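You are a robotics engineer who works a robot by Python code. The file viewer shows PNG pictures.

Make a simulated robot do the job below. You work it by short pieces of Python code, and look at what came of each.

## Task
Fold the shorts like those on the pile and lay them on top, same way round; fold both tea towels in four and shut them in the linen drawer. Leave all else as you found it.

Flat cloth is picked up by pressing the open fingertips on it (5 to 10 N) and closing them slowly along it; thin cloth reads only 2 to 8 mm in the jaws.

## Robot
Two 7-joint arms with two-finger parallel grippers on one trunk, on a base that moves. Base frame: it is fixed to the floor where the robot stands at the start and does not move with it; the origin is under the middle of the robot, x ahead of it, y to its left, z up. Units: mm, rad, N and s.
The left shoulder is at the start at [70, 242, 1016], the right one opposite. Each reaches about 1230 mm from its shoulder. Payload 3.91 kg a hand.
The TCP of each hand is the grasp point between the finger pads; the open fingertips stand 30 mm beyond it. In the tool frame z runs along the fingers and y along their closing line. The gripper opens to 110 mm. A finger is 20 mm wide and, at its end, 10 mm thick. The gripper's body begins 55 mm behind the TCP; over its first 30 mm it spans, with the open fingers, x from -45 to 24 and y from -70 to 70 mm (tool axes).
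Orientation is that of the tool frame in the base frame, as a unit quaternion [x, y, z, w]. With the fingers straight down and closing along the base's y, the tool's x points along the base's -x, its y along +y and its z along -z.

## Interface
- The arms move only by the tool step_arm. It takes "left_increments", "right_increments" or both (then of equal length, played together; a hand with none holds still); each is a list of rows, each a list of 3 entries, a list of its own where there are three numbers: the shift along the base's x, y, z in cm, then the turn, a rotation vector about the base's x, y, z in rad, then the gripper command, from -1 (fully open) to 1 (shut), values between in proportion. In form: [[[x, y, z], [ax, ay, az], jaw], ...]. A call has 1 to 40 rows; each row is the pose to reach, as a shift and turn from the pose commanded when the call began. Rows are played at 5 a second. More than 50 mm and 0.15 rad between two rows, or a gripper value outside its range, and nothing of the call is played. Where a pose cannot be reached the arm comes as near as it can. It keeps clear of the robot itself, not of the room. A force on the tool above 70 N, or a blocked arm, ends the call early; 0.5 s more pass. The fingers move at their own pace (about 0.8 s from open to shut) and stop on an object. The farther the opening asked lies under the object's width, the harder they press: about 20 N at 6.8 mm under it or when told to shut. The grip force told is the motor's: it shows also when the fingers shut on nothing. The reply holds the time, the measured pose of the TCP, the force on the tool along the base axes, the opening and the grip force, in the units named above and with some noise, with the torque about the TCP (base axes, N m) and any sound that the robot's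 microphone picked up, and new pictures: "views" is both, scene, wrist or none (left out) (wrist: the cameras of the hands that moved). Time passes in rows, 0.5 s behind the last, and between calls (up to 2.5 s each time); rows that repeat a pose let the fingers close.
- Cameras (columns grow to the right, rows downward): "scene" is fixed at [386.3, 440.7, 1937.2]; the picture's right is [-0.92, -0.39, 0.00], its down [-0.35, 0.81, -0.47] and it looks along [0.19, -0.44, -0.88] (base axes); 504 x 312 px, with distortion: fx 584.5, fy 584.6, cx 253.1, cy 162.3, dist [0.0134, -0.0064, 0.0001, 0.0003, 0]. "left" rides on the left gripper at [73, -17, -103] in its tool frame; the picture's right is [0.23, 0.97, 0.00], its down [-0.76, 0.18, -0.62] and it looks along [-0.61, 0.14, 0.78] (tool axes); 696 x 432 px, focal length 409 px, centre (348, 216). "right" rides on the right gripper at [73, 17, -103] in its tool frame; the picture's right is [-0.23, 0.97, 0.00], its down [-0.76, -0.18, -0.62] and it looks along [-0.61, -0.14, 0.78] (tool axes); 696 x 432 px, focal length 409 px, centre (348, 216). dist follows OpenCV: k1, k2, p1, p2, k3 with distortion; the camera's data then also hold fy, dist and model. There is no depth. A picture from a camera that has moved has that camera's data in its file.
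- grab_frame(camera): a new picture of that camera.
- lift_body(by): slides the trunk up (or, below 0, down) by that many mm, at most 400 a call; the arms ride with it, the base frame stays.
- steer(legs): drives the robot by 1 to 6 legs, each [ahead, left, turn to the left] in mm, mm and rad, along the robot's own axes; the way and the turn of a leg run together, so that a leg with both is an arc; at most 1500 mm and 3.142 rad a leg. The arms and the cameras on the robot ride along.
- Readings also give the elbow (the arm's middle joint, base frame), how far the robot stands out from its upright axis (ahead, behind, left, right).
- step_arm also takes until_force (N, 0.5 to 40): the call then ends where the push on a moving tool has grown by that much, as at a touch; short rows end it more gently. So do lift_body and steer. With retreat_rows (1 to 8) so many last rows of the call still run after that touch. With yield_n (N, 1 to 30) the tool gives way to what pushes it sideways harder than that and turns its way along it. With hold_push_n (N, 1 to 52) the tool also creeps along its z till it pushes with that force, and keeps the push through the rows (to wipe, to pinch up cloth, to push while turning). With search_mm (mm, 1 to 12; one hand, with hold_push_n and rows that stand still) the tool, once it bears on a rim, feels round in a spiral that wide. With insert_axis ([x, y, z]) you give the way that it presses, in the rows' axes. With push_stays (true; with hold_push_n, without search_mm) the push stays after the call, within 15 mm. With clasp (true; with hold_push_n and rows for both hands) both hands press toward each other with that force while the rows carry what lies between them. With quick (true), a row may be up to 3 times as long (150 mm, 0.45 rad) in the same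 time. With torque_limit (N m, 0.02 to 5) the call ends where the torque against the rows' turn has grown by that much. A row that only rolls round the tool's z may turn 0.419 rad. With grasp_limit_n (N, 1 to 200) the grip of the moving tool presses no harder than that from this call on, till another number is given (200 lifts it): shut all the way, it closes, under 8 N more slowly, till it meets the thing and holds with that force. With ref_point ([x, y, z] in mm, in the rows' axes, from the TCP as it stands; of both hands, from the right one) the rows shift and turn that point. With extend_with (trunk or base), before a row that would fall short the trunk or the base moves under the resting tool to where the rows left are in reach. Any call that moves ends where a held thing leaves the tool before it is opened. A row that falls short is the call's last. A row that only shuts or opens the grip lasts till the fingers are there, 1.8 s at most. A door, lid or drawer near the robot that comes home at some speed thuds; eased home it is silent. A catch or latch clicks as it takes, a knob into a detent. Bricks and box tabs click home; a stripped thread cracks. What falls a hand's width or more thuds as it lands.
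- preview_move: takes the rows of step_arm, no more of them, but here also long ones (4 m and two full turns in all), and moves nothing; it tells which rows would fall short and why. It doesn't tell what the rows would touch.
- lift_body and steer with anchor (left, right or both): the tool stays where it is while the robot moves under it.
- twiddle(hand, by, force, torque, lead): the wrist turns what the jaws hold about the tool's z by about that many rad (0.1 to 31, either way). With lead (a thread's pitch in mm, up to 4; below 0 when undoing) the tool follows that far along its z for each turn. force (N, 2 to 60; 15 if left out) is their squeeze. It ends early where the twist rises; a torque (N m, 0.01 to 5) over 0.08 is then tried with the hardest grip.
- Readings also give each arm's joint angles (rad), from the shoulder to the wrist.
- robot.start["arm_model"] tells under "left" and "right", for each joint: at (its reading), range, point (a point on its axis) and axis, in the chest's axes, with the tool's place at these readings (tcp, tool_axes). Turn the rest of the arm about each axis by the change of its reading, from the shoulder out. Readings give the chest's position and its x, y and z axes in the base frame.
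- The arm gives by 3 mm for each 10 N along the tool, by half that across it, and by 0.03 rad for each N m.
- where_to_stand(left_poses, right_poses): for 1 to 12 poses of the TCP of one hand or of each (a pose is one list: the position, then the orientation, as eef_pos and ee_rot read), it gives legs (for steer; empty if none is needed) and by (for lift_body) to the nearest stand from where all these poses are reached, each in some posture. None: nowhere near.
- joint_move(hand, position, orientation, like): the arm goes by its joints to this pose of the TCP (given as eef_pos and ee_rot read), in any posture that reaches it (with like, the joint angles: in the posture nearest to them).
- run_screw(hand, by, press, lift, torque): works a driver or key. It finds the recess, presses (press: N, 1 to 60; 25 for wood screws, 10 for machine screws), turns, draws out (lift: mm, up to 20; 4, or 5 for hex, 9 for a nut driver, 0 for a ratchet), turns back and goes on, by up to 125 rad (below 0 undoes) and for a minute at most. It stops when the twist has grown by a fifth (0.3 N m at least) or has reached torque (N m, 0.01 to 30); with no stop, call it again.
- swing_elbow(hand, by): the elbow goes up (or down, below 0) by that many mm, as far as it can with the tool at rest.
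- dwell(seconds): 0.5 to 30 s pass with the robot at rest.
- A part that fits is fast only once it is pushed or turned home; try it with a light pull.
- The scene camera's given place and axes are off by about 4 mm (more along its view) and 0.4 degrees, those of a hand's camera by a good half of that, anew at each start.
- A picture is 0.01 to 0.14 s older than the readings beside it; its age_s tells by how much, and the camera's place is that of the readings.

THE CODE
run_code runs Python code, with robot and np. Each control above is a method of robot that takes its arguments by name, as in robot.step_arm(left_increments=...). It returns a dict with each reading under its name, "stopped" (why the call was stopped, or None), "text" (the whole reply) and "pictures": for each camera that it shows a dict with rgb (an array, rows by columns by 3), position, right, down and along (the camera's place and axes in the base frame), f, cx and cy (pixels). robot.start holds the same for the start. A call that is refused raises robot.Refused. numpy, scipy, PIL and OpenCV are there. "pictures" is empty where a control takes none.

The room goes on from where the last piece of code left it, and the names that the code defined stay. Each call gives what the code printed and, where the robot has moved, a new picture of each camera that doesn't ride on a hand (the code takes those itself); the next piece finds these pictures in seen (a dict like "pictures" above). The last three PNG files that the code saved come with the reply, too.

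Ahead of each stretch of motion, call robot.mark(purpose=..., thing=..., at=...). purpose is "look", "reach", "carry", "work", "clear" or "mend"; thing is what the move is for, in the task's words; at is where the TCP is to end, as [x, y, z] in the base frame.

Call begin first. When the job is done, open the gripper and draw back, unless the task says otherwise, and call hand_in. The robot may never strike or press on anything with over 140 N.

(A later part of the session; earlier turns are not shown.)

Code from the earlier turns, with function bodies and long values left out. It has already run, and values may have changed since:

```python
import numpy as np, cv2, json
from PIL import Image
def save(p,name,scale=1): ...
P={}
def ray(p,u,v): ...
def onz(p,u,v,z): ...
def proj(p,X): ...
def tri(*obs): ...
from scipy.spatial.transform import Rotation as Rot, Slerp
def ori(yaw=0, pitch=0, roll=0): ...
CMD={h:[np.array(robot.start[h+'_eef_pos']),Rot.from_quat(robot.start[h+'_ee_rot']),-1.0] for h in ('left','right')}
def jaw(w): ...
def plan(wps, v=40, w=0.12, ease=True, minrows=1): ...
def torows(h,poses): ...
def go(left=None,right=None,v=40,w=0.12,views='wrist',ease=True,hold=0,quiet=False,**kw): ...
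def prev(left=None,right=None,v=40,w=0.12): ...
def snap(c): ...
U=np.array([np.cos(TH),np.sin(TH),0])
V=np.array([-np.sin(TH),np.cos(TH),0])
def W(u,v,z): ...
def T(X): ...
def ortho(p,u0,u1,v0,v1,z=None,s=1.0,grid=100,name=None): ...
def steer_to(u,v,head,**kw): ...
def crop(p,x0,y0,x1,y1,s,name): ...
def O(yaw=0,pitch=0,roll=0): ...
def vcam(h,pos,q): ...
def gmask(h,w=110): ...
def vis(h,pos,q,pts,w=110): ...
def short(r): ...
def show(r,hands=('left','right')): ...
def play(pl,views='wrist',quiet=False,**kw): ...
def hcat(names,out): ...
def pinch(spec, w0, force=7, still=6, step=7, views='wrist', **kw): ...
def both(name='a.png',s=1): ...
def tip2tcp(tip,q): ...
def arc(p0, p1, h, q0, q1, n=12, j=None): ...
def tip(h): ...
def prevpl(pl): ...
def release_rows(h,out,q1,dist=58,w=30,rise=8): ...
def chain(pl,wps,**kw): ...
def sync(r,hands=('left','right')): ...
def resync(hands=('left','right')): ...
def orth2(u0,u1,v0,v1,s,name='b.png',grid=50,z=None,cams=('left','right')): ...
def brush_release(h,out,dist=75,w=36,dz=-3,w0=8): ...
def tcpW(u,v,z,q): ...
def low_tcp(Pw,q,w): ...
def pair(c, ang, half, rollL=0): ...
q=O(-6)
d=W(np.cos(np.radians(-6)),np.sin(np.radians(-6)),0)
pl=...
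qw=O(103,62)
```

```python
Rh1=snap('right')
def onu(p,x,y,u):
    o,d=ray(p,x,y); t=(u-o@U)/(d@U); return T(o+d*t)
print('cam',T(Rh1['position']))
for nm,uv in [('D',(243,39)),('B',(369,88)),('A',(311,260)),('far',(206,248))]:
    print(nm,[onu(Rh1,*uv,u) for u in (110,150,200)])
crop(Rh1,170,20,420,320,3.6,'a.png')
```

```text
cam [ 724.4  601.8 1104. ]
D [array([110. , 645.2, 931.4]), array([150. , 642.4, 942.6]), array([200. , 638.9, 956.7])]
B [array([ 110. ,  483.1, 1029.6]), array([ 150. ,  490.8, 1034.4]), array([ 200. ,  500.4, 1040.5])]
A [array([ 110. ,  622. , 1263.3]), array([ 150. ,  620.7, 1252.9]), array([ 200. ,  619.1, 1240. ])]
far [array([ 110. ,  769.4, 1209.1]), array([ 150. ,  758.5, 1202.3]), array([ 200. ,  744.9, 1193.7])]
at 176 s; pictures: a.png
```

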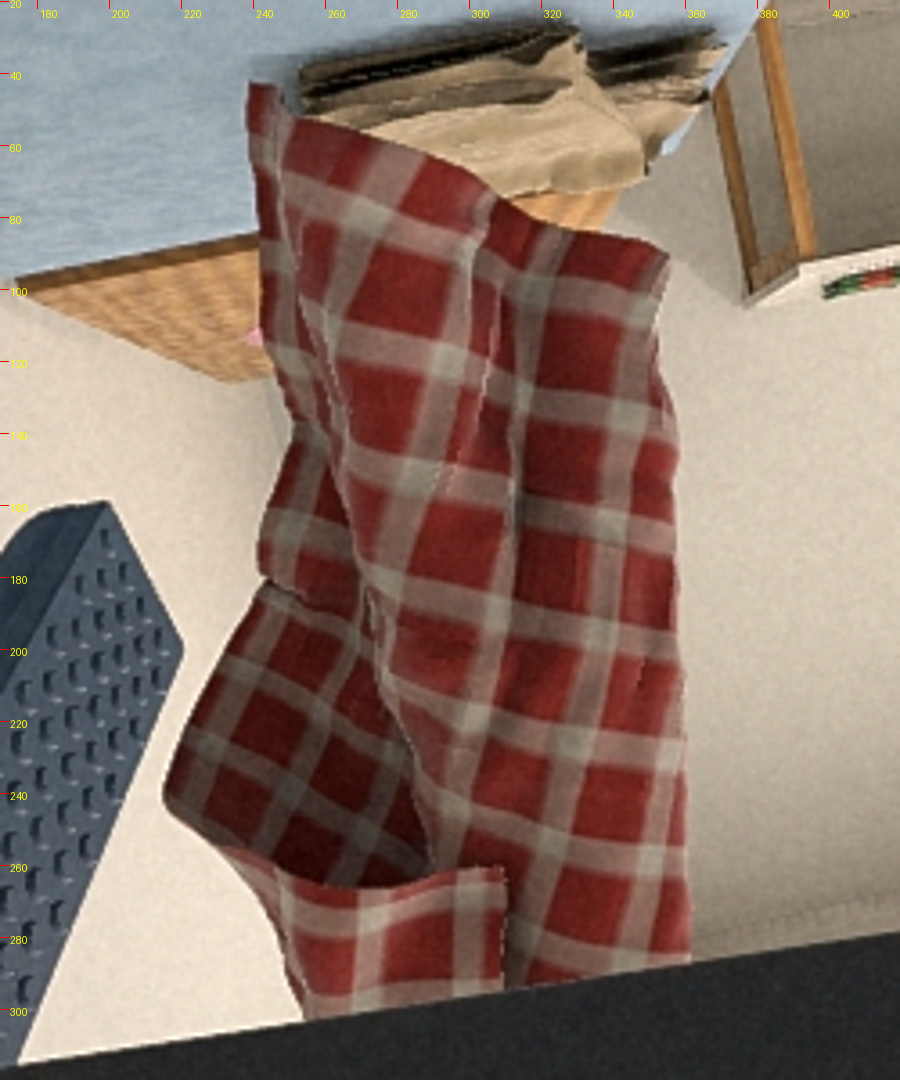

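```python
Rh1=snap('right')
robot.mark(purpose='reach',thing='red tea towel',at=W(400,390,1120).tolist())
pl=plan({'right':[(W(400,390,1120),O(66,62),jaw(60))]},v=40)
if prevpl(pl):
    r=play(pl); Rh2=snap('right')
    def rot180(p,name,s=1.0):
        I=Image.fromarray(p['rgb']).resize((int(696*s),int(432*s)),Image.BICUBIC); I.save(name)
    crop(Rh1,150,0,450,330,2.4,'/tmp/a.bmp');crop(Rh2,170,0,520,330,2.4,'/tmp/b.bmp');hcat(['/tmp/a.bmp','/tmp/b.bmp'],'a.png')
```

```text
every row is in reach
t 181.8 stopped: None []
  right T [ 399.2  389.8 1120.4] F [-0.7, 1.0, 0.2] w 58.8 gf 0.2 elbT [ 820.9  -96.1 1305. ] q [1.593, 1.791, -1.861, 2.44, 2.258, -0.562, -1.065]
at 182 s; pictures: scene, a.png
```

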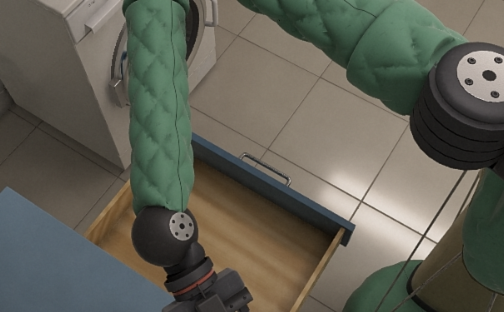

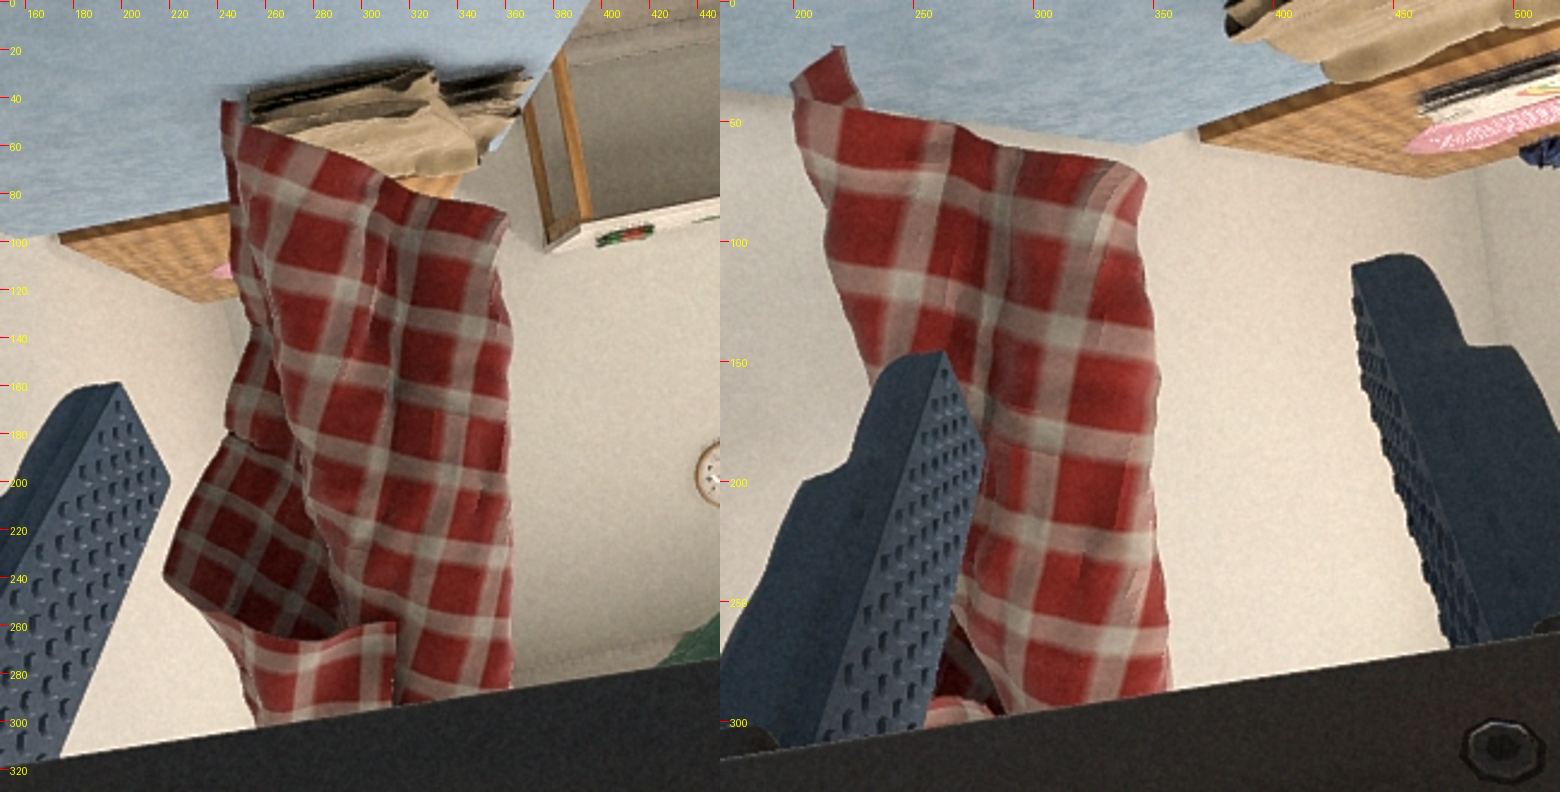

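```python
for nm,a,b in [('A',(314,259),(290,299)),('D',(242,41),(219,18)),('fold',(361,89),(347,76)),('x',(316,133),(283,130)),('x2',(338,170),(305,182))]:
    X,e=tri((Rh1,*a),(Rh2,*b)); print(nm,T(X),np.round(e,1))
print(T(tip('left')))
```

```text
A [ 193.7  613.9 1246.4] [5.2 5.2]
D [165.8 643.1 949.8] [0.6 0.6]
fold [ 170.1  505.8 1040.6] [4.5 4.5]
x [ 187.4  576.7 1079.6] [1.2 1.2]
x2 [ 194.3  559.4 1131.7] [1. 1.]
[ 150.  620. 1530.]
at 182 s; pictures: none, as the robot has not moved
```

```python
robot.mark(purpose='reach',thing='red tea towel',at=W(185,560,1285).tolist())
pl=plan({'left':[(tcpW(100,780,1530,O(-6,15)),O(-6,15),1)],'right':[(W(185,560,1285),O(20,62),jaw(50))]},v=22)
if prevpl(pl):
    r=play(pl); robot.dwell(seconds=2); Rh3=snap('right'); save(Rh3,'a.png',2)
```

```text
right hand would fall short: row 6, 7, 8, 9, 10, 11, 12, 13, 14, 15, 16, 17 (row 6: joint 4 at its end (1 is at the shoulder); short by 9.0 mm and 0.017 rad; another posture of the arm reaches the last pose; with extend_with the robot looks for a place from which the rows are in reach)
at 182 s; pictures: scene
```

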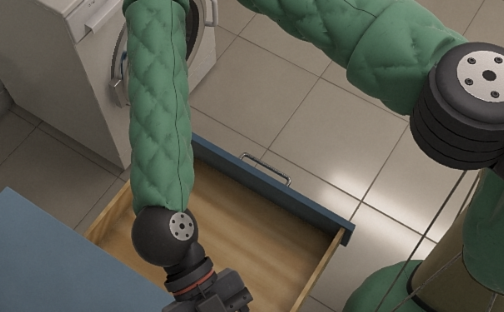

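```python
pl=plan({'left':[(tcpW(122,710,1530,O(-6,15)),O(-6,15),1),(tcpW(100,780,1530,O(-6,15)),O(-6,15),1)],'right':[(W(340,540,1200),O(52,62),jaw(55)),(W(190,570,1285),O(22,62),jaw(50))]},v=26)
if prevpl(pl):
    r=play(pl); robot.dwell(seconds=2); Rh3=snap('right'); save(Rh3,'a.png',2)
```

```text
every row is in reach
t 186.2 stopped: None []
  left T [  97.9  772.5 1558.3] F [0.0, -0.1, -0.1] w 2.4 gf 20.7 elbT [-310.8  453.1 1585. ] q [2.096, 0.281, -1.538, 1.276, 1.785, -1.71, 0.922]
  right T [ 188.3  570.1 1284.6] F [-0.8, 0.4, 0.0] w 50.0 gf 0.2 elbT [ 736.8  289.3 1358. ] q [1.702, 1.044, -1.552, 2.466, 0.703, -1.112, 1.271]
at 189 s; pictures: scene, a.png
```

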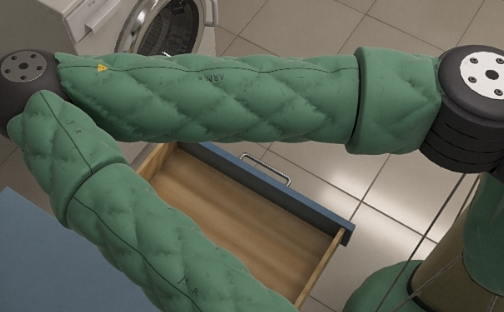

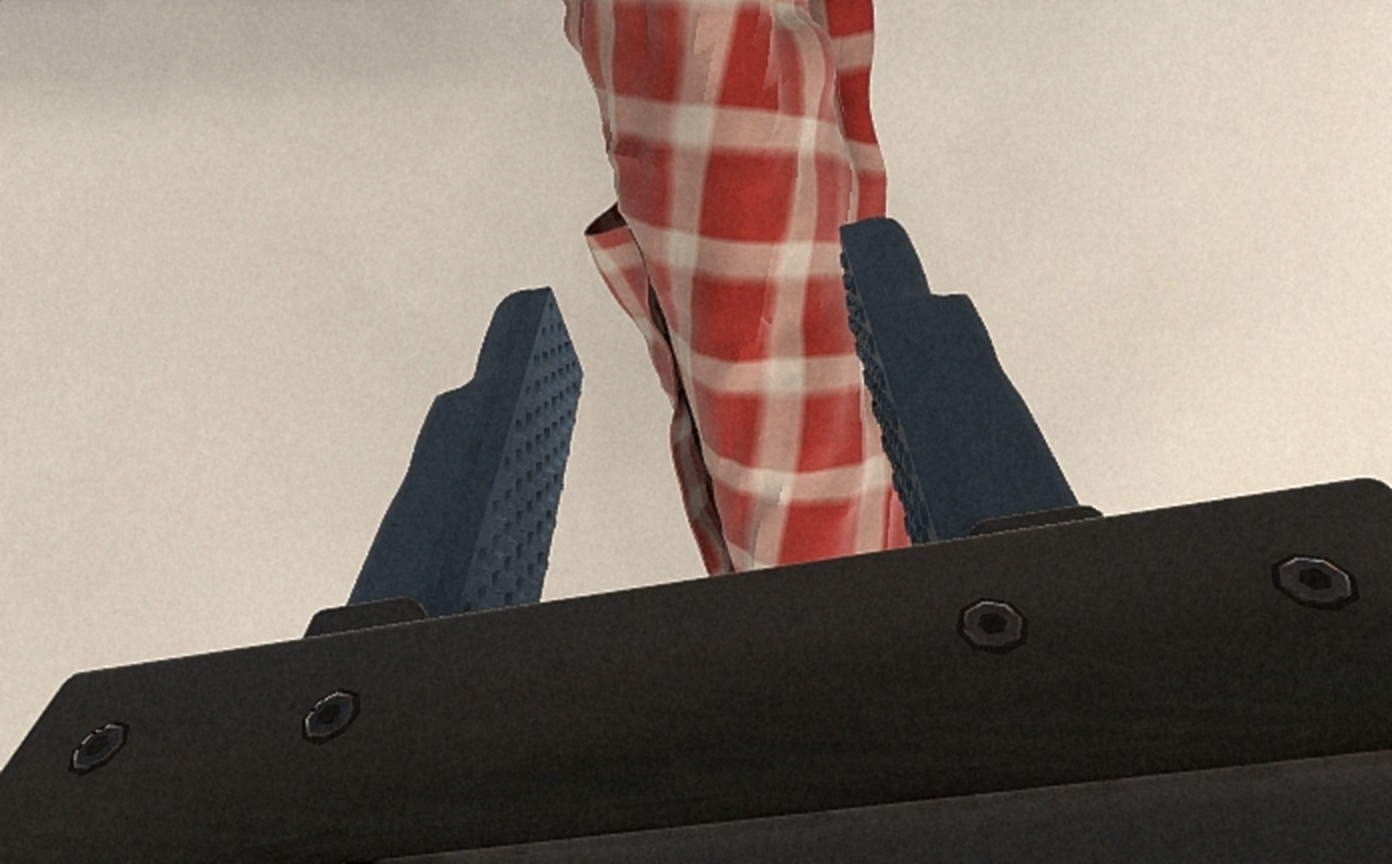

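```python
Rh4=snap('right')
def shifted(p,d): q=dict(p); q['position']=np.array(p['position'])+d; return q
dsh=W(97.9-149,772.5-612.2,-1)
R1s=shifted(Rh1,dsh); R2s=shifted(Rh2,dsh)
crop(Rh3,270,0,460,300,3.5,'/tmp/a.bmp');crop(Rh4,270,0,460,300,3.5,'/tmp/b.bmp');hcat(['/tmp/a.bmp','/tmp/b.bmp'],'a.png')
for uv in [(314,259),(290,265),(265,264),(240,253),(217,240)]:
    pts=[W(*onu(R1s,*uv,u)) for u in (100,130,160,190)]
    print(uv,T(pts[1]),proj(Rh4,pts).round(0).tolist())
```

```text
(314, 259) [ 130.   775.7 1243.4] [[373.0, 117.0], [337.0, 114.0], [299.0, 111.0], [259.0, 108.0]]
(290, 265) [ 130.  809. 1244.] [[360.0, 122.0], [328.0, 120.0], [293.0, 117.0], [257.0, 114.0]]
(265, 264) [ 130.   841.1 1234.9] [[348.0, 116.0], [318.0, 114.0], [287.0, 111.0], [253.0, 109.0]]
(240, 253) [ 130.   869.4 1212.6] [[336.0, 97.0], [308.0, 95.0], [278.0, 93.0], [246.0, 91.0]]
(217, 240) [ 130.   893.9 1188.8] [[325.0, 78.0], [299.0, 76.0], [271.0, 75.0], [240.0, 73.0]]
at 191 s; pictures: a.png
```

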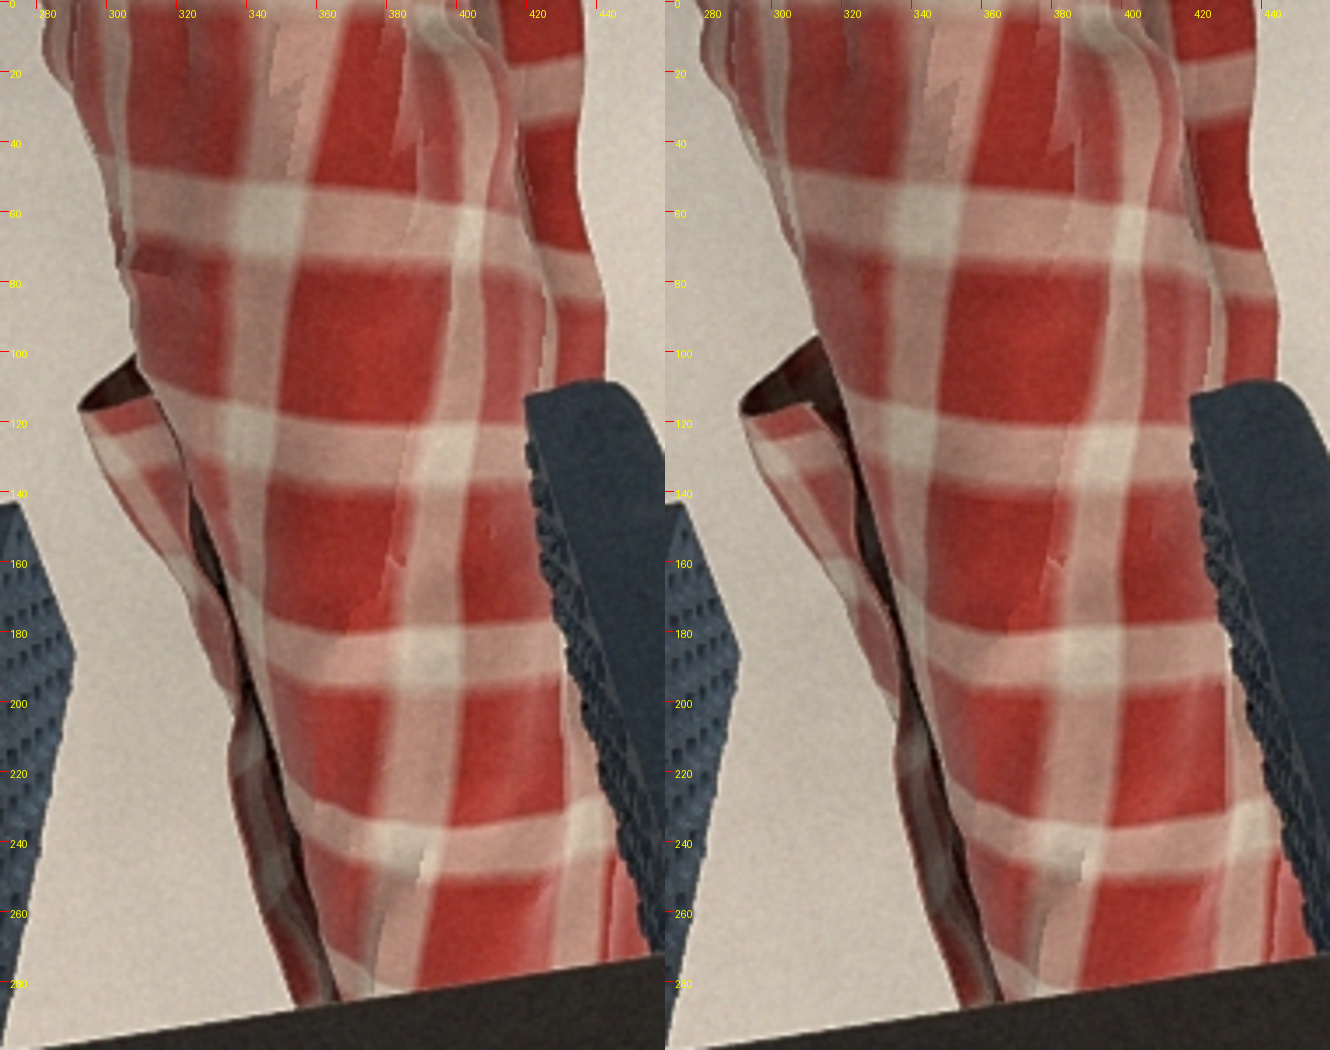

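```python
robot.mark(purpose='reach',thing='red tea towel',at=W(150,530,1070).tolist())
ql=Rot.from_euler('z',80,degrees=True)*O(-6,0)
ql=O(74,0,-15)
pl=plan({'left':[(tcpW(100,780,1530,ql),ql,1)],'right':[(W(150,530,1070),O(20,62),jaw(50))]},v=22,w=0.1)
if prevpl(pl):
    r=play(pl); robot.dwell(seconds=3); Rh5=snap('right'); save(Rh5,'a.png',2)
```

```text
every row is in reach
t 195.0 stopped: None []
  left T [  97.1  773.1 1558.7] F [0.0, 0.0, 0.1] w 2.4 gf 19.8 elbT [-316.   442.1 1602. ] q [2.14, 0.291, -1.614, 1.276, 1.871, -1.641, 2.306]
  right T [ 148.3  530.1 1070.5] F [-0.7, 0.7, 0.3] w 50.0 gf 0.1 elbT [ 699.5  329.6 1228. ] q [1.328, 0.93, -1.737, 2.482, 0.098, -1.216, 1.496]
at 199 s; pictures: scene, a.png
```

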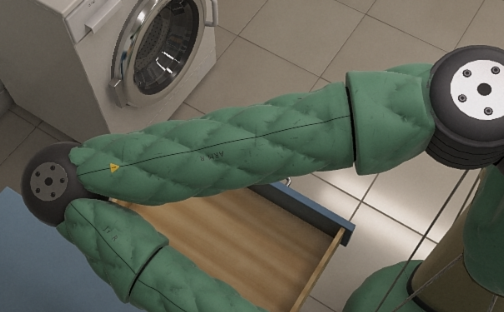

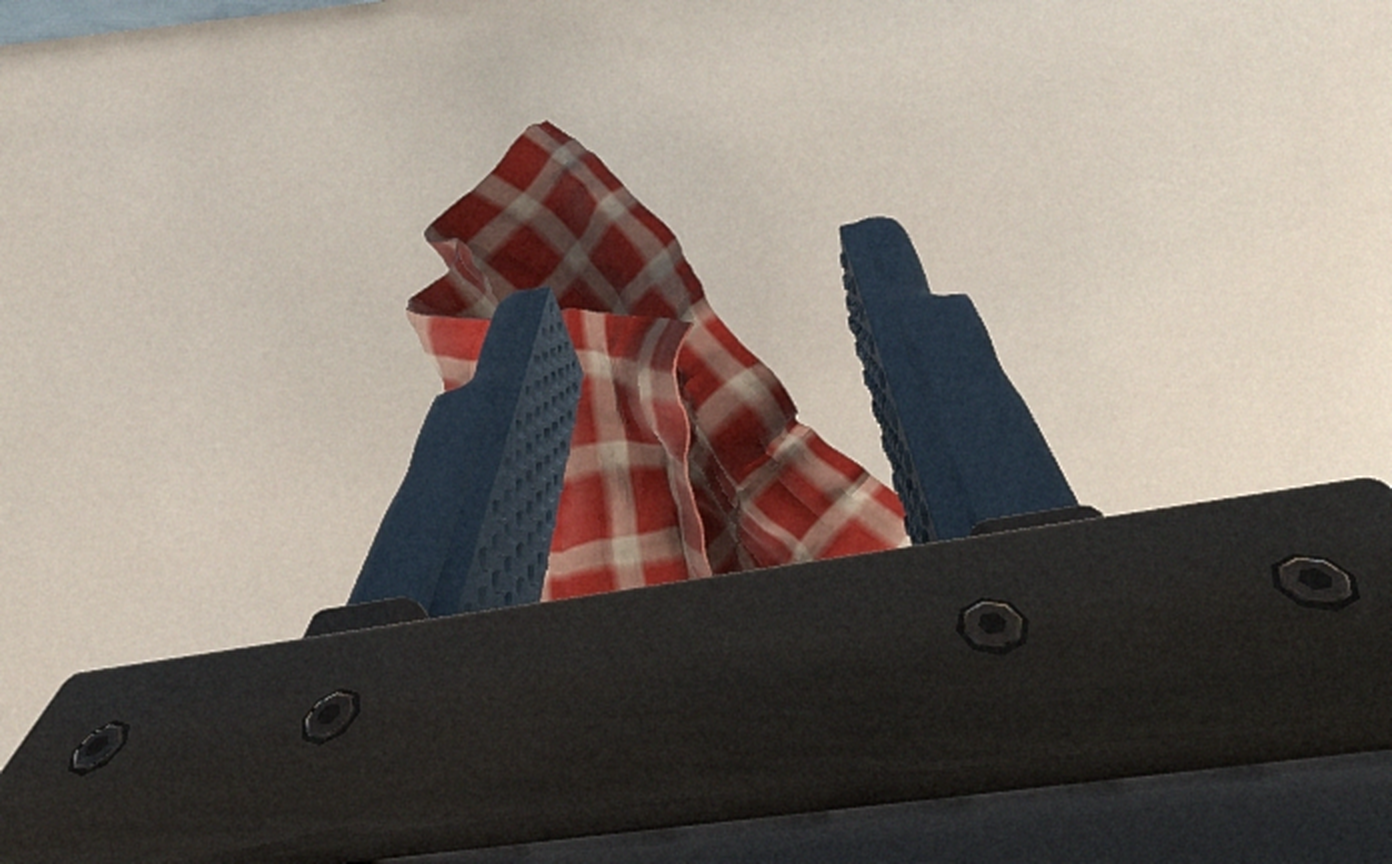

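```python
Rh5=snap('right'); crop(Rh5,270,110,420,300,4,'/tmp/a.bmp')
o,d=ray(Rh5,347,160); Be=o+d*315; print(T(Be),T(o))
qg=O(3,90)
tp=Be+np.array([0,0,14])-qg.apply([0,0,95])
robot.mark(purpose='reach',thing='red tea towel',at=tip2tcp(tp,qg).tolist())
pl=plan({'right':[(tip2tcp(tp,qg),qg,jaw(50))]},v=25,w=0.1)
if prevpl(pl):
    r=play(pl); Rh6=snap('right'); crop(Rh6,200,0,500,300,2.5,'/tmp/b.bmp'); hcat(['/tmp/a.bmp','/tmp/b.bmp'],'a.png')
```

```text
[ 102.5  713.4 1065.9] [ 175.4  407.2 1053.5]
every row is in reach
t 201.4 stopped: None []
  right T [ 108.1  588.3 1080.1] F [-1.0, 0.9, 0.5] w 50.0 gf 0.1 elbT [ 613.2  389.  1149. ] q [1.183, 0.71, -1.724, 2.309, -0.506, -1.585, 1.665]
at 201 s; pictures: scene, a.png
```

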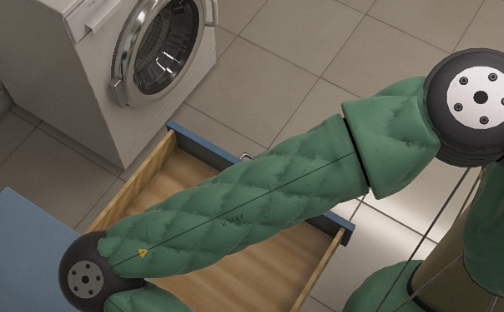

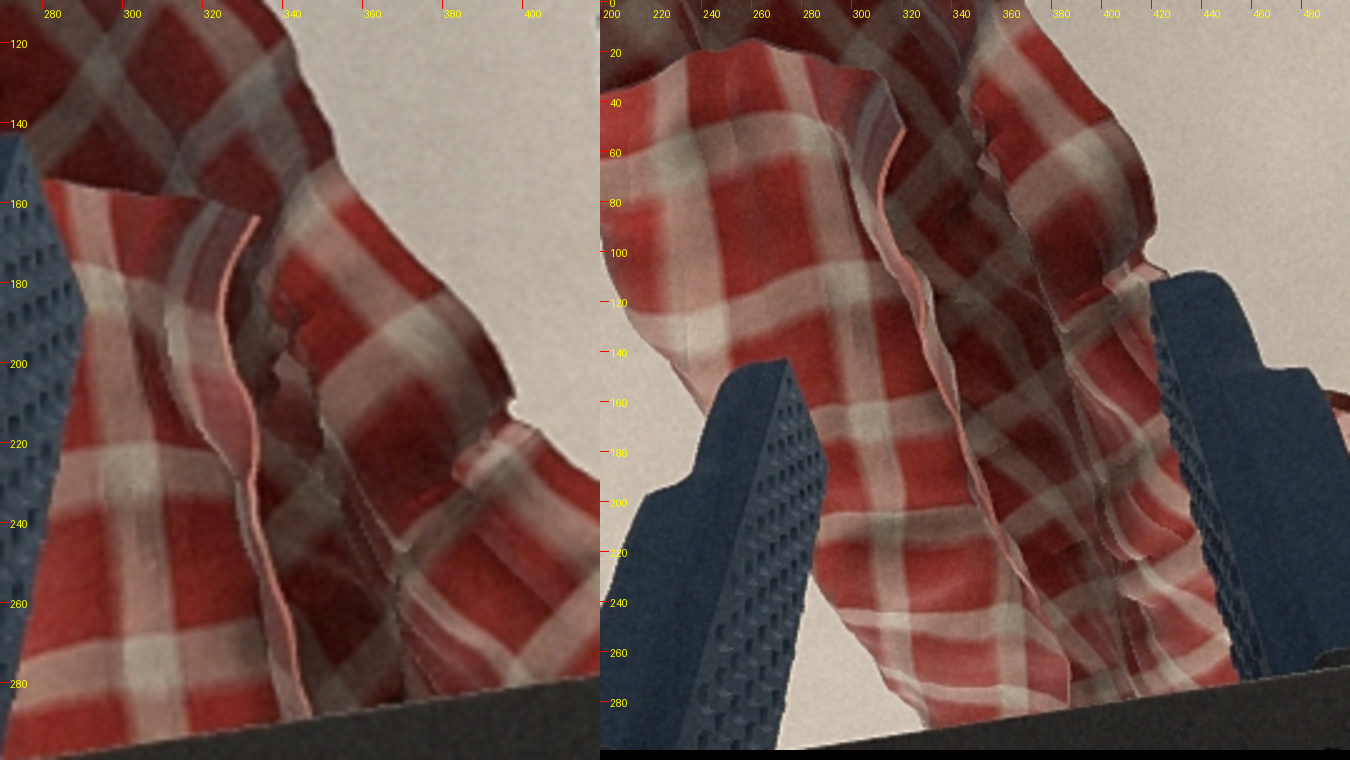

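```python
X,e=tri((Rh5,334,163),(Rh6,321,51)); print(T(X),e)
X,e=tri((Rh5,297,181),(Rh6,285,49)); print('stripe cross',T(X),e)
X,e=tri((Rh5,320,160),(Rh6,310,28)); print('bottom edge',T(X),e)
ns=[]
for i in range(4):
    robot.dwell(seconds=0.7); p=snap('right'); crop(p,250,0,380,150,2.7,'/tmp/s%d.bmp'%i); ns.append('/tmp/s%d.bmp'%i)
hcat(ns,'a.png'); Rh7=p
```

```text
[ 113.8  704.9 1066.5] [1.1693444943882216, 1.1693444943880753]
stripe cross [ 138.9  757.7 1075.7] [0.3760292927815574, 0.3760292927816182]
bottom edge [ 118.5  737.7 1062.5] [0.34320639215457405, 0.34320639215475124]
at 204 s; pictures: scene, a.png
```

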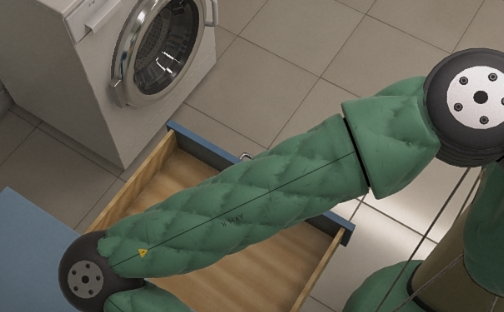

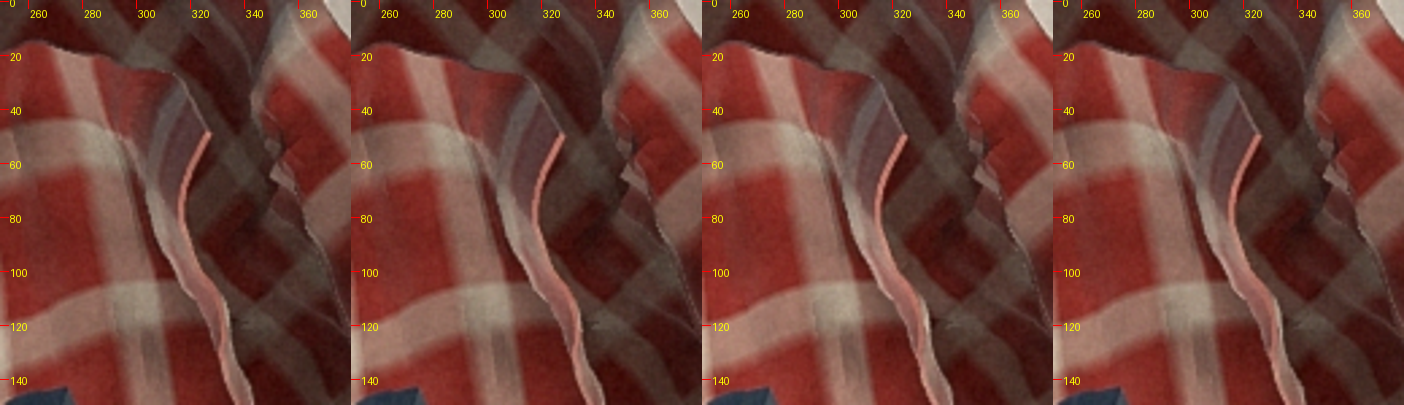

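```python
resync(('right',))
qg=O(0,90)
robot.mark(purpose='reach',thing='red tea towel',at=tcpW(117,731,1079,qg).tolist())
pl=plan({'right':[(tcpW(117,690,1079,qg),qg,jaw(46)),(tcpW(117,731,1079,qg),qg,jaw(42))]},v=22)
p,q,j=pl['right'][-1]
pl['right']+=[(p,q,jaw(42)),(p,q,jaw(22)),(p,q,1),(p,q,1),(p,q,1),(p,q,1)]
r=play(pl); save(P['right'],'a.png',1.5)
```

```text
resync right [-0.9 -0.1  0.2] 0.006
t 208.2 stopped: None []
  right T [ 116.7  700.8 1079. ] F [-0.7, 1.1, 0.6] w 2.0 gf 19.9 elbT [ 601.3  405.1 1165. ] q [1.227, 0.682, -1.67, 2.098, -0.421, -1.445, 1.703]
   left_mean force : [0.09, 0.04, -0.22]
   right_mean force : [-0.89, 0.76, 0.6]
at 208 s; pictures: scene, a.png
```

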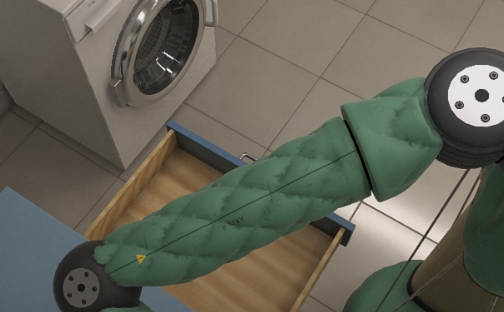

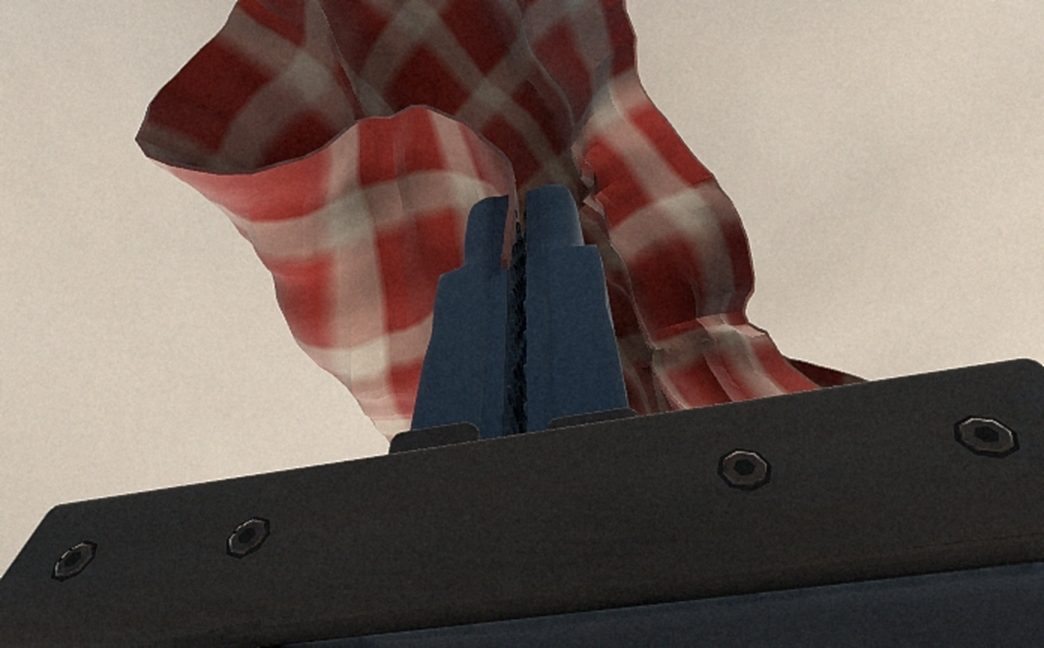

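```python
def slerp(q0,q1,s): return Slerp([0,1],Rot.concatenate([q0,q1]))(s)
def spread(tl1,tr1,ql1,qr1,n=8,slack=20):
    tl0,tr0=tip('left'),tip('right'); ql0,qr0=CMD['left'][1],CMD['right'][1]
    m0,m1=(tl0+tr0)/2,(tl1+tr1)/2; d0,d1=tr0-tl0,tr1-tl1; L0,L1=np.linalg.norm(d0),np.linalg.norm(d1)
    ax=np.cross(d0,d1); ang=np.arctan2(np.linalg.norm(ax),d0@d1); ax/=np.linalg.norm(ax)
    Lw=[];Rw=[]
    for k in range(1,n+1):
        s=k/n; d=Rot.from_rotvec(ax*ang*s).apply(d0/L0)*(L0*(1-s)+L1*s-slack*np.sin(np.pi*s)); m=m0*(1-s)+m1*s
        a,b=slerp(ql0,ql1,s),slerp(qr0,qr1,s)
        Lw.append((tip2tcp(m-d/2,a),a,1)); Rw.append((tip2tcp(m+d/2,b),b,1))
    return Lw,Rw
ql,qr=O(82,-15),O(90,12)
Lw,Rw=spread(W(-145,850,1200),W(300,850,1200),ql,qr)
pl=plan({'left':Lw,'right':Rw},v=32,w=0.12)
robot.mark(purpose='work',thing='red tea towel',at=Rw[-1][0].tolist())
if prevpl(pl):
    for h in pl: pl[h]+=[pl[h][-1]]*4
    r=play(pl); both()
```

```text
every row is in reach
t 213.9 stopped: None []
  left T [-152.9  850.6 1228.6] F [0.0, -0.2, 0.0] w 2.4 gf 20.3 elbT [-498.1  439.3 1403. ] q [1.768, 0.658, -1.693, 1.372, 1.927, -1.456, 2.135]
  right T [ 306.7  850.3 1229.7] F [0.0, 0.0, -0.4] w 2.0 gf 20.0 elbT [ 591.5  403.4 1493. ] q [2.009, 0.653, -2.098, 1.372, 2.14, -1.292, -1.023]
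   left_mean force : [0.07, -0.17, -0.14]
   right_mean force : [-0.2, -0.03, -0.28]
at 214 s; pictures: scene, a.png
```

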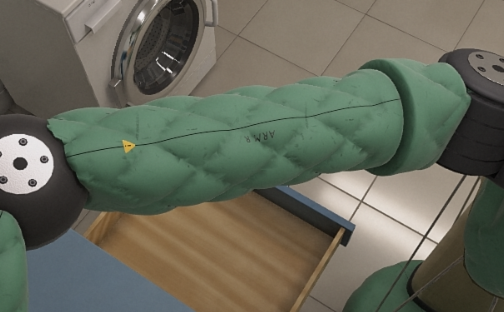

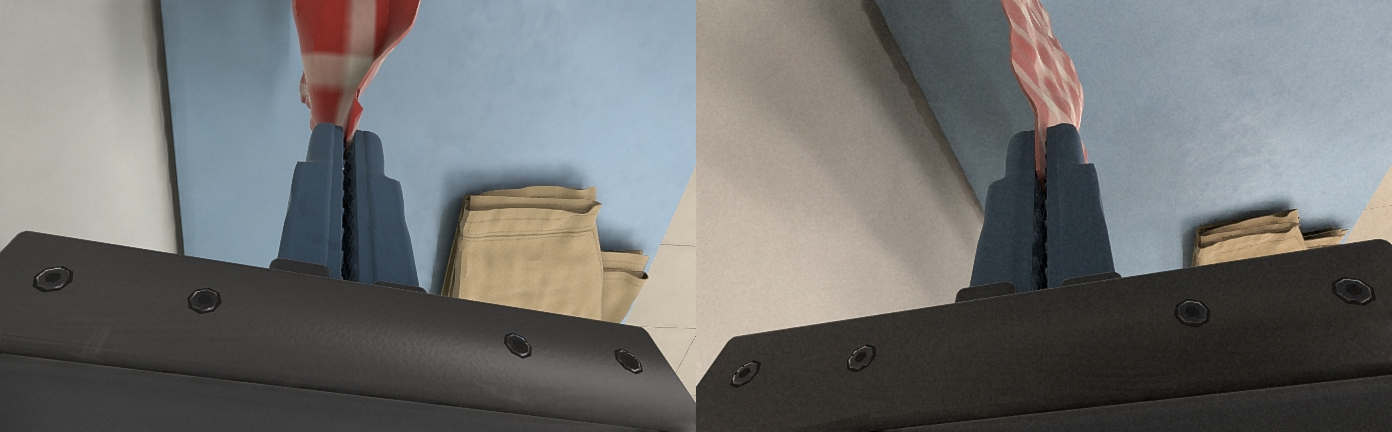

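```python
def stretch(maxd=50,f=1.3):
    d=tip('right')-tip('left'); d/=np.linalg.norm(d); n=int(maxd/2/2.5)
    pl={'left':[(CMD['left'][0]-d*2.5*k,CMD['left'][1],1) for k in range(1,n+1)],'right':[(CMD['right'][0]+d*2.5*k,CMD['right'][1],1) for k in range(1,n+1)]}
    r=play(pl,until_force=f); print('span',np.linalg.norm(tip('right')-tip('left'))); return r
r=stretch(50); both()
```

```text
t 216.5 stopped: stopped in row 8 (left hand): the force on the tool changed by as much as was asked; the commanded pose now lies on the row's line, as far along as the tool got []
  left T [-167.9  850.8 1229. ] F [0.8, -0.2, -0.2] w 2.4 gf 20.3 elbT [-506.3  433.9 1401. ] q [1.765, 0.677, -1.688, 1.372, 1.923, -1.464, 2.117]
  right T [ 321.2  850.2 1229.2] F [-0.7, 0.0, -0.2] w 2.0 gf 19.8 elbT [ 599.4  398.7 1489. ] q [2.004, 0.672, -2.089, 1.368, 2.129, -1.302, -1.037]
   stopped in row 8 (left hand) : the force on the tool changed by as much as was asked; the commanded pose now lies on the row's line, as far along as the tool got
span 475.6380775934483
at 217 s; pictures: scene, a.png
```

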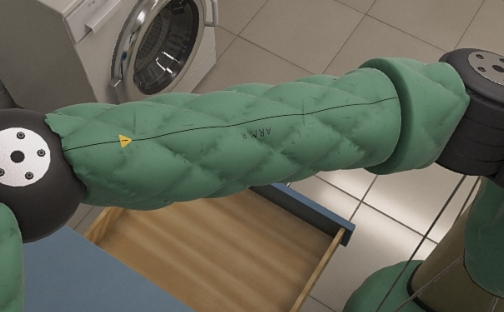

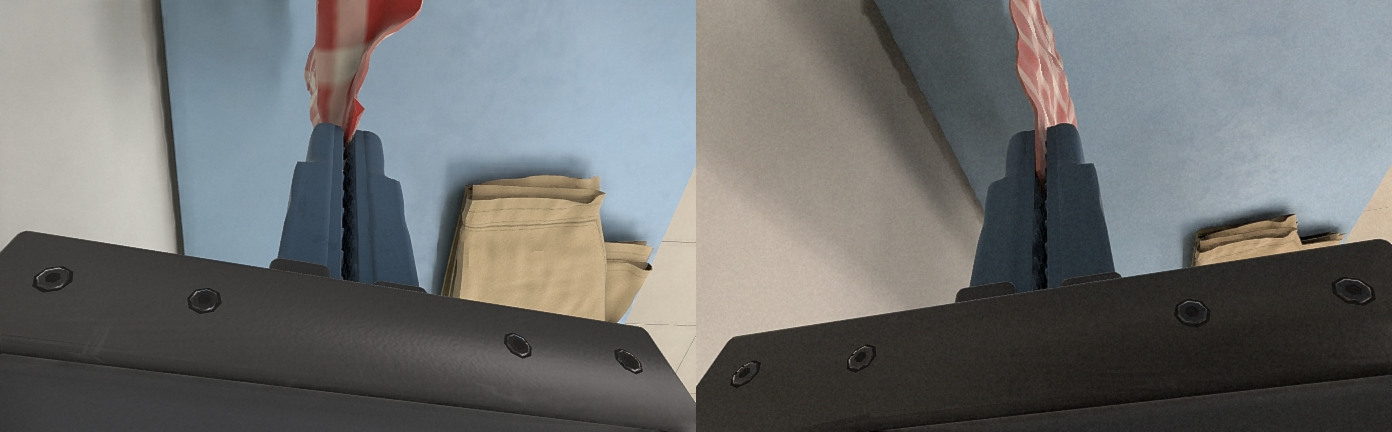

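```python
def two(path,uc,span,ql,qr,j=1):
    Lw=[];Rw=[]
    for pt in path:
        v,z=pt[:2]; ro=pt[2] if len(pt)>2 else 0   # ro>0: fingers lean toward +v
        Rv=Rot.from_rotvec(U*np.radians(ro)); a,b=Rv*ql,Rv*qr
        Lw.append((tcpW(uc-span/2,v,z,a),a,j)); Rw.append((tcpW(uc+span/2,v,z,b),b,j))
    return Lw,Rw
uc=77; span=472
ql,qr=O(82,-10),O(90,5)
Lw,Rw=two([(850,1140),(810,1090),(680,1000),(510,935)],uc,span,ql,qr)
pl=plan({'left':Lw,'right':Rw},v=28)
Lw,Rw=two([(560,958),(610,962)],uc,span,ql,qr)
pl=chain(pl,{'left':Lw,'right':Rw},v=24)
robot.mark(purpose='work',thing='red tea towel',at=tcpW(313,715,835,qr).tolist())
if prevpl(pl):
    r=play(pl); both(); orth2(-300,400,400,900,1.0,z=823)
```

```text
every row is in reach
t 223.5 stopped: None []
  left T [-164.3  611.1  991.4] F [0.3, -0.2, -0.1] w 2.4 gf 20.3 elbT [-607.8  350.6 1319. ] q [1.6, 0.927, -1.876, 2.0, 1.576, -1.161, 2.485]
  right T [314.5 610.1 992.2] F [-0.3, -0.2, -0.2] w 2.0 gf 19.9 elbT [ 711.7  323.5 1364. ] q [1.758, 0.956, -2.068, 2.005, 1.562, -1.129, -0.562]
at 224 s; pictures: scene, a.png, b.png
```

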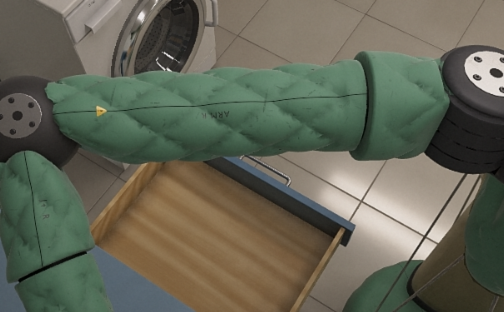

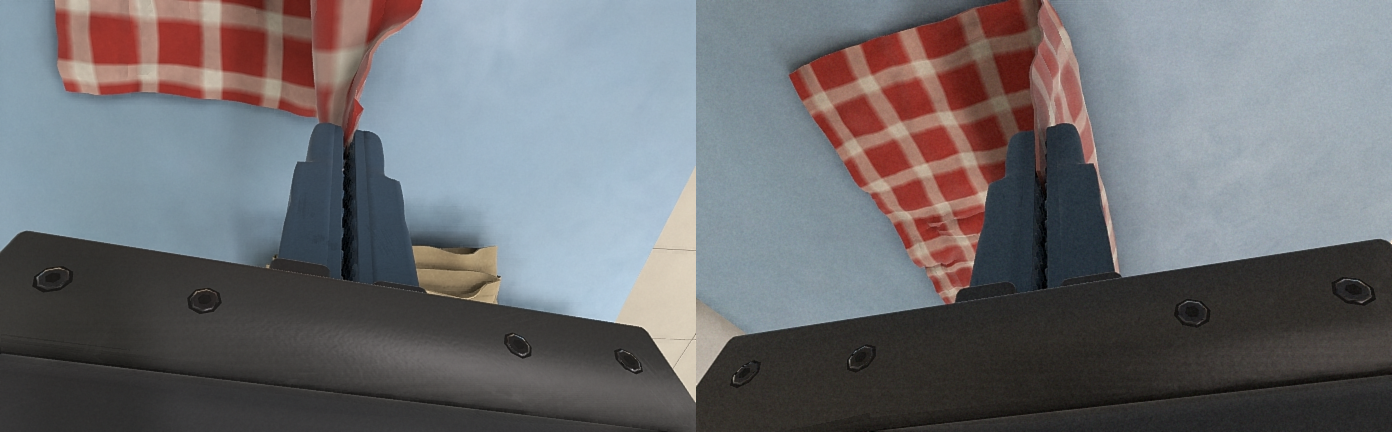

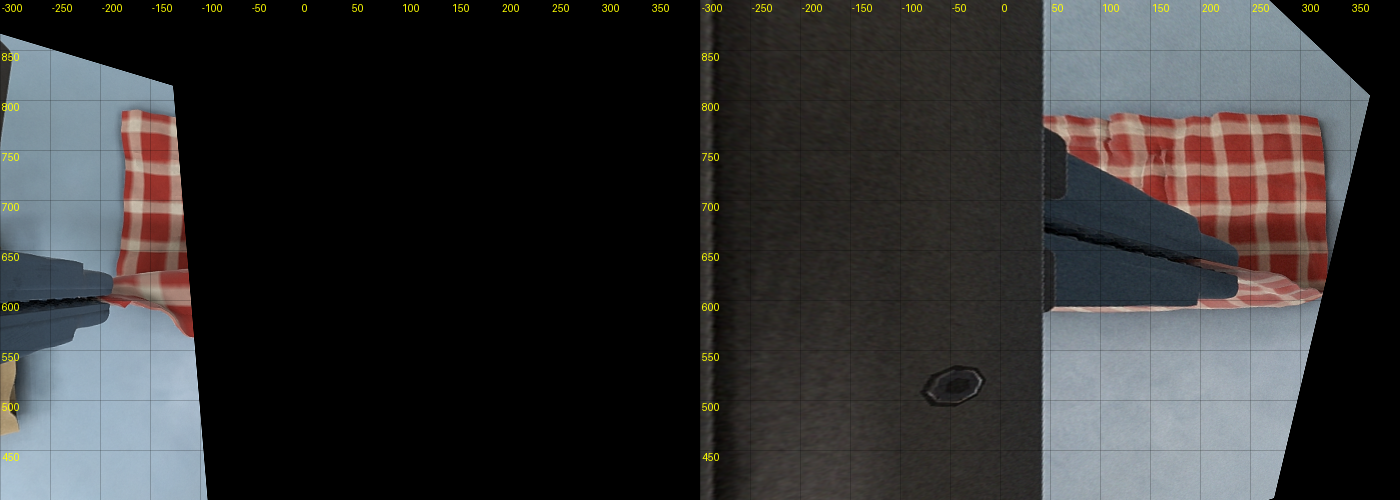

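```python
def rv(a): return Rot.from_rotvec(U*np.radians(a))
Lw=[(tcpW(-160,v+dv,z,rv(a)*ql),rv(a)*ql,1) for v,z,a,dv in [(670,945,-15,3),(730,895,-32,8),(760,850,-42,11),(762,838,-42,11)]]
Rw=[(tcpW(311,v,z,rv(a)*qr),rv(a)*qr,1) for v,z,a in [(670,945,-15),(730,895,-32),(760,850,-42),(762,838,-42)]]
pl=plan({'left':Lw,'right':Rw},v=22)
if prevpl(pl):
    r=play(pl); both(); orth2(-300,400,500,900,1.0,z=826)
```

```text
every row is in reach
t 226.9 stopped: None []
  left T [-165.8  793.5  859.2] F [-0.4, 0.0, 0.1] w 2.4 gf 19.9 elbT [-389.   489.5 1204. ] q [1.361, 0.429, -1.854, 0.913, 2.149, -1.742, 1.943]
  right T [313.2 781.9 860.7] F [0.4, 0.0, 0.2] w 2.0 gf 20.0 elbT [ 502.1  481.5 1240. ] q [1.442, 0.466, -2.019, 0.972, 2.164, -1.7, -1.136]
at 227 s; pictures: scene, a.png, b.png
```

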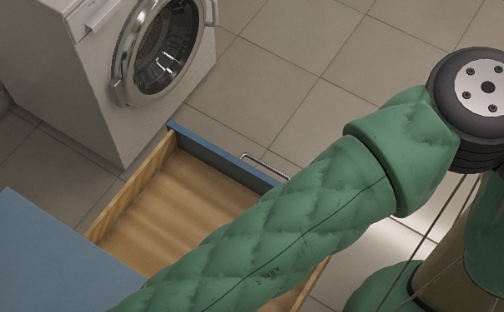

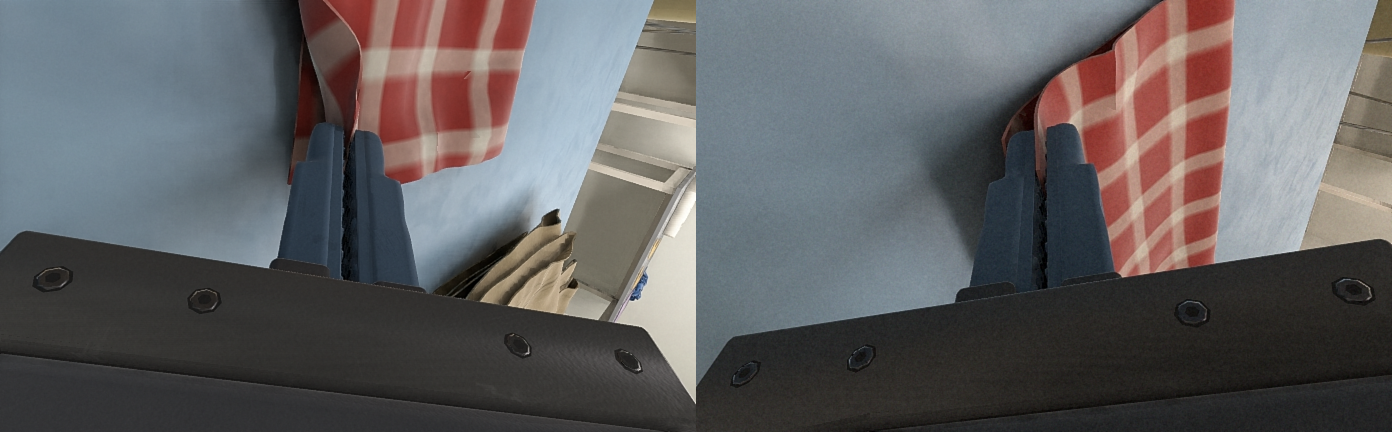

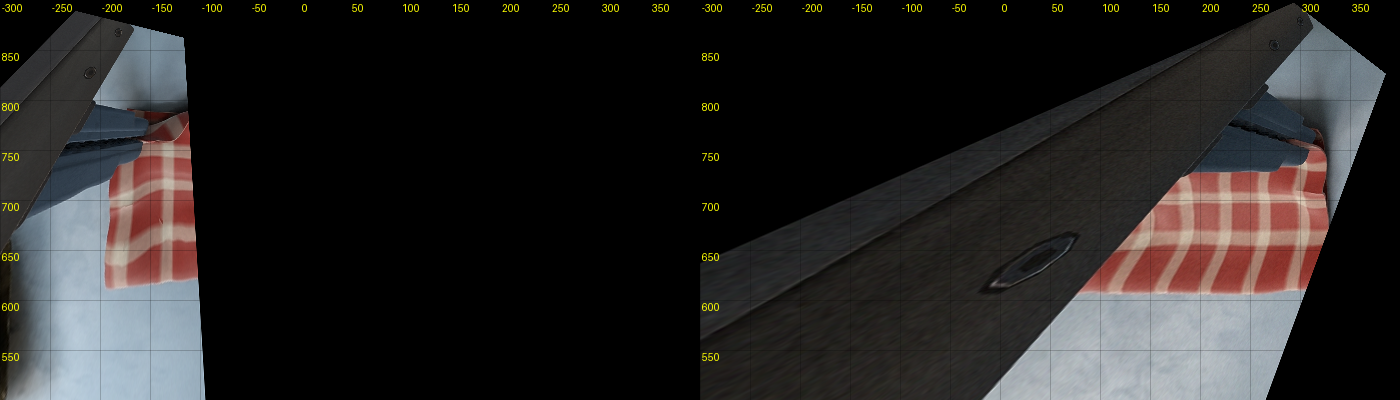

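```python
def release_slide(h,out,w=22):
    p,q,j=CMD[h]; up=q.apply([0,1,0]); up=up if up[2]>0 else -up
    p1=p+up*(w-2)/2
    return [(p+up*5,q,jaw(13)),(p1,q,jaw(w)),(p1+out*5,q,jaw(w)),(p1+out*16+[0,0,1],q,jaw(w)),(p1+out*28+[0,0,6],q,jaw(w)),(p1+out*36+[0,0,22],q,jaw(w))]
robot.mark(purpose='clear',thing='red tea towel',at=W(110,570,1110).tolist())
pl={h:release_slide(h,V) for h in ('left','right')}
pl=chain(pl,{'left':[(W(-175,815,950),O(65,-5,10),jaw(60)),(W(-230,640,1090),O(-40),-1)],'right':[(W(305,805,950),O(80,0,12),jaw(60)),(W(140,580,1110),O(13),-1)]},v=42,w=0.14)
if prevpl(pl):
    r=play(pl); resync(); both(); orth2(-260,400,540,860,1.05,z=826)
```

```text
every row is in reach
t 233.3 stopped: None []
  left T [-231.2  640.2 1089.3] F [0.0, 0.4, 0.3] w 110.2 gf 0.0 elbT [-622.5  329.8 1366. ] q [1.74, 0.969, -1.845, 1.976, 1.599, -1.412, 0.3]
  right T [ 138.7  580.6 1110.2] F [-0.3, -0.1, 0.0] w 109.1 gf 0.1 elbT [ 569.7  411.9 1509. ] q [2.037, 0.604, -2.149, 2.073, 1.77, -1.14, 1.079]
resync left [-1.1  0.4 -0.7] 0.006
resync right [-1.2  0.8  0.2] 0.007
at 233 s; pictures: scene, a.png, b.png
```

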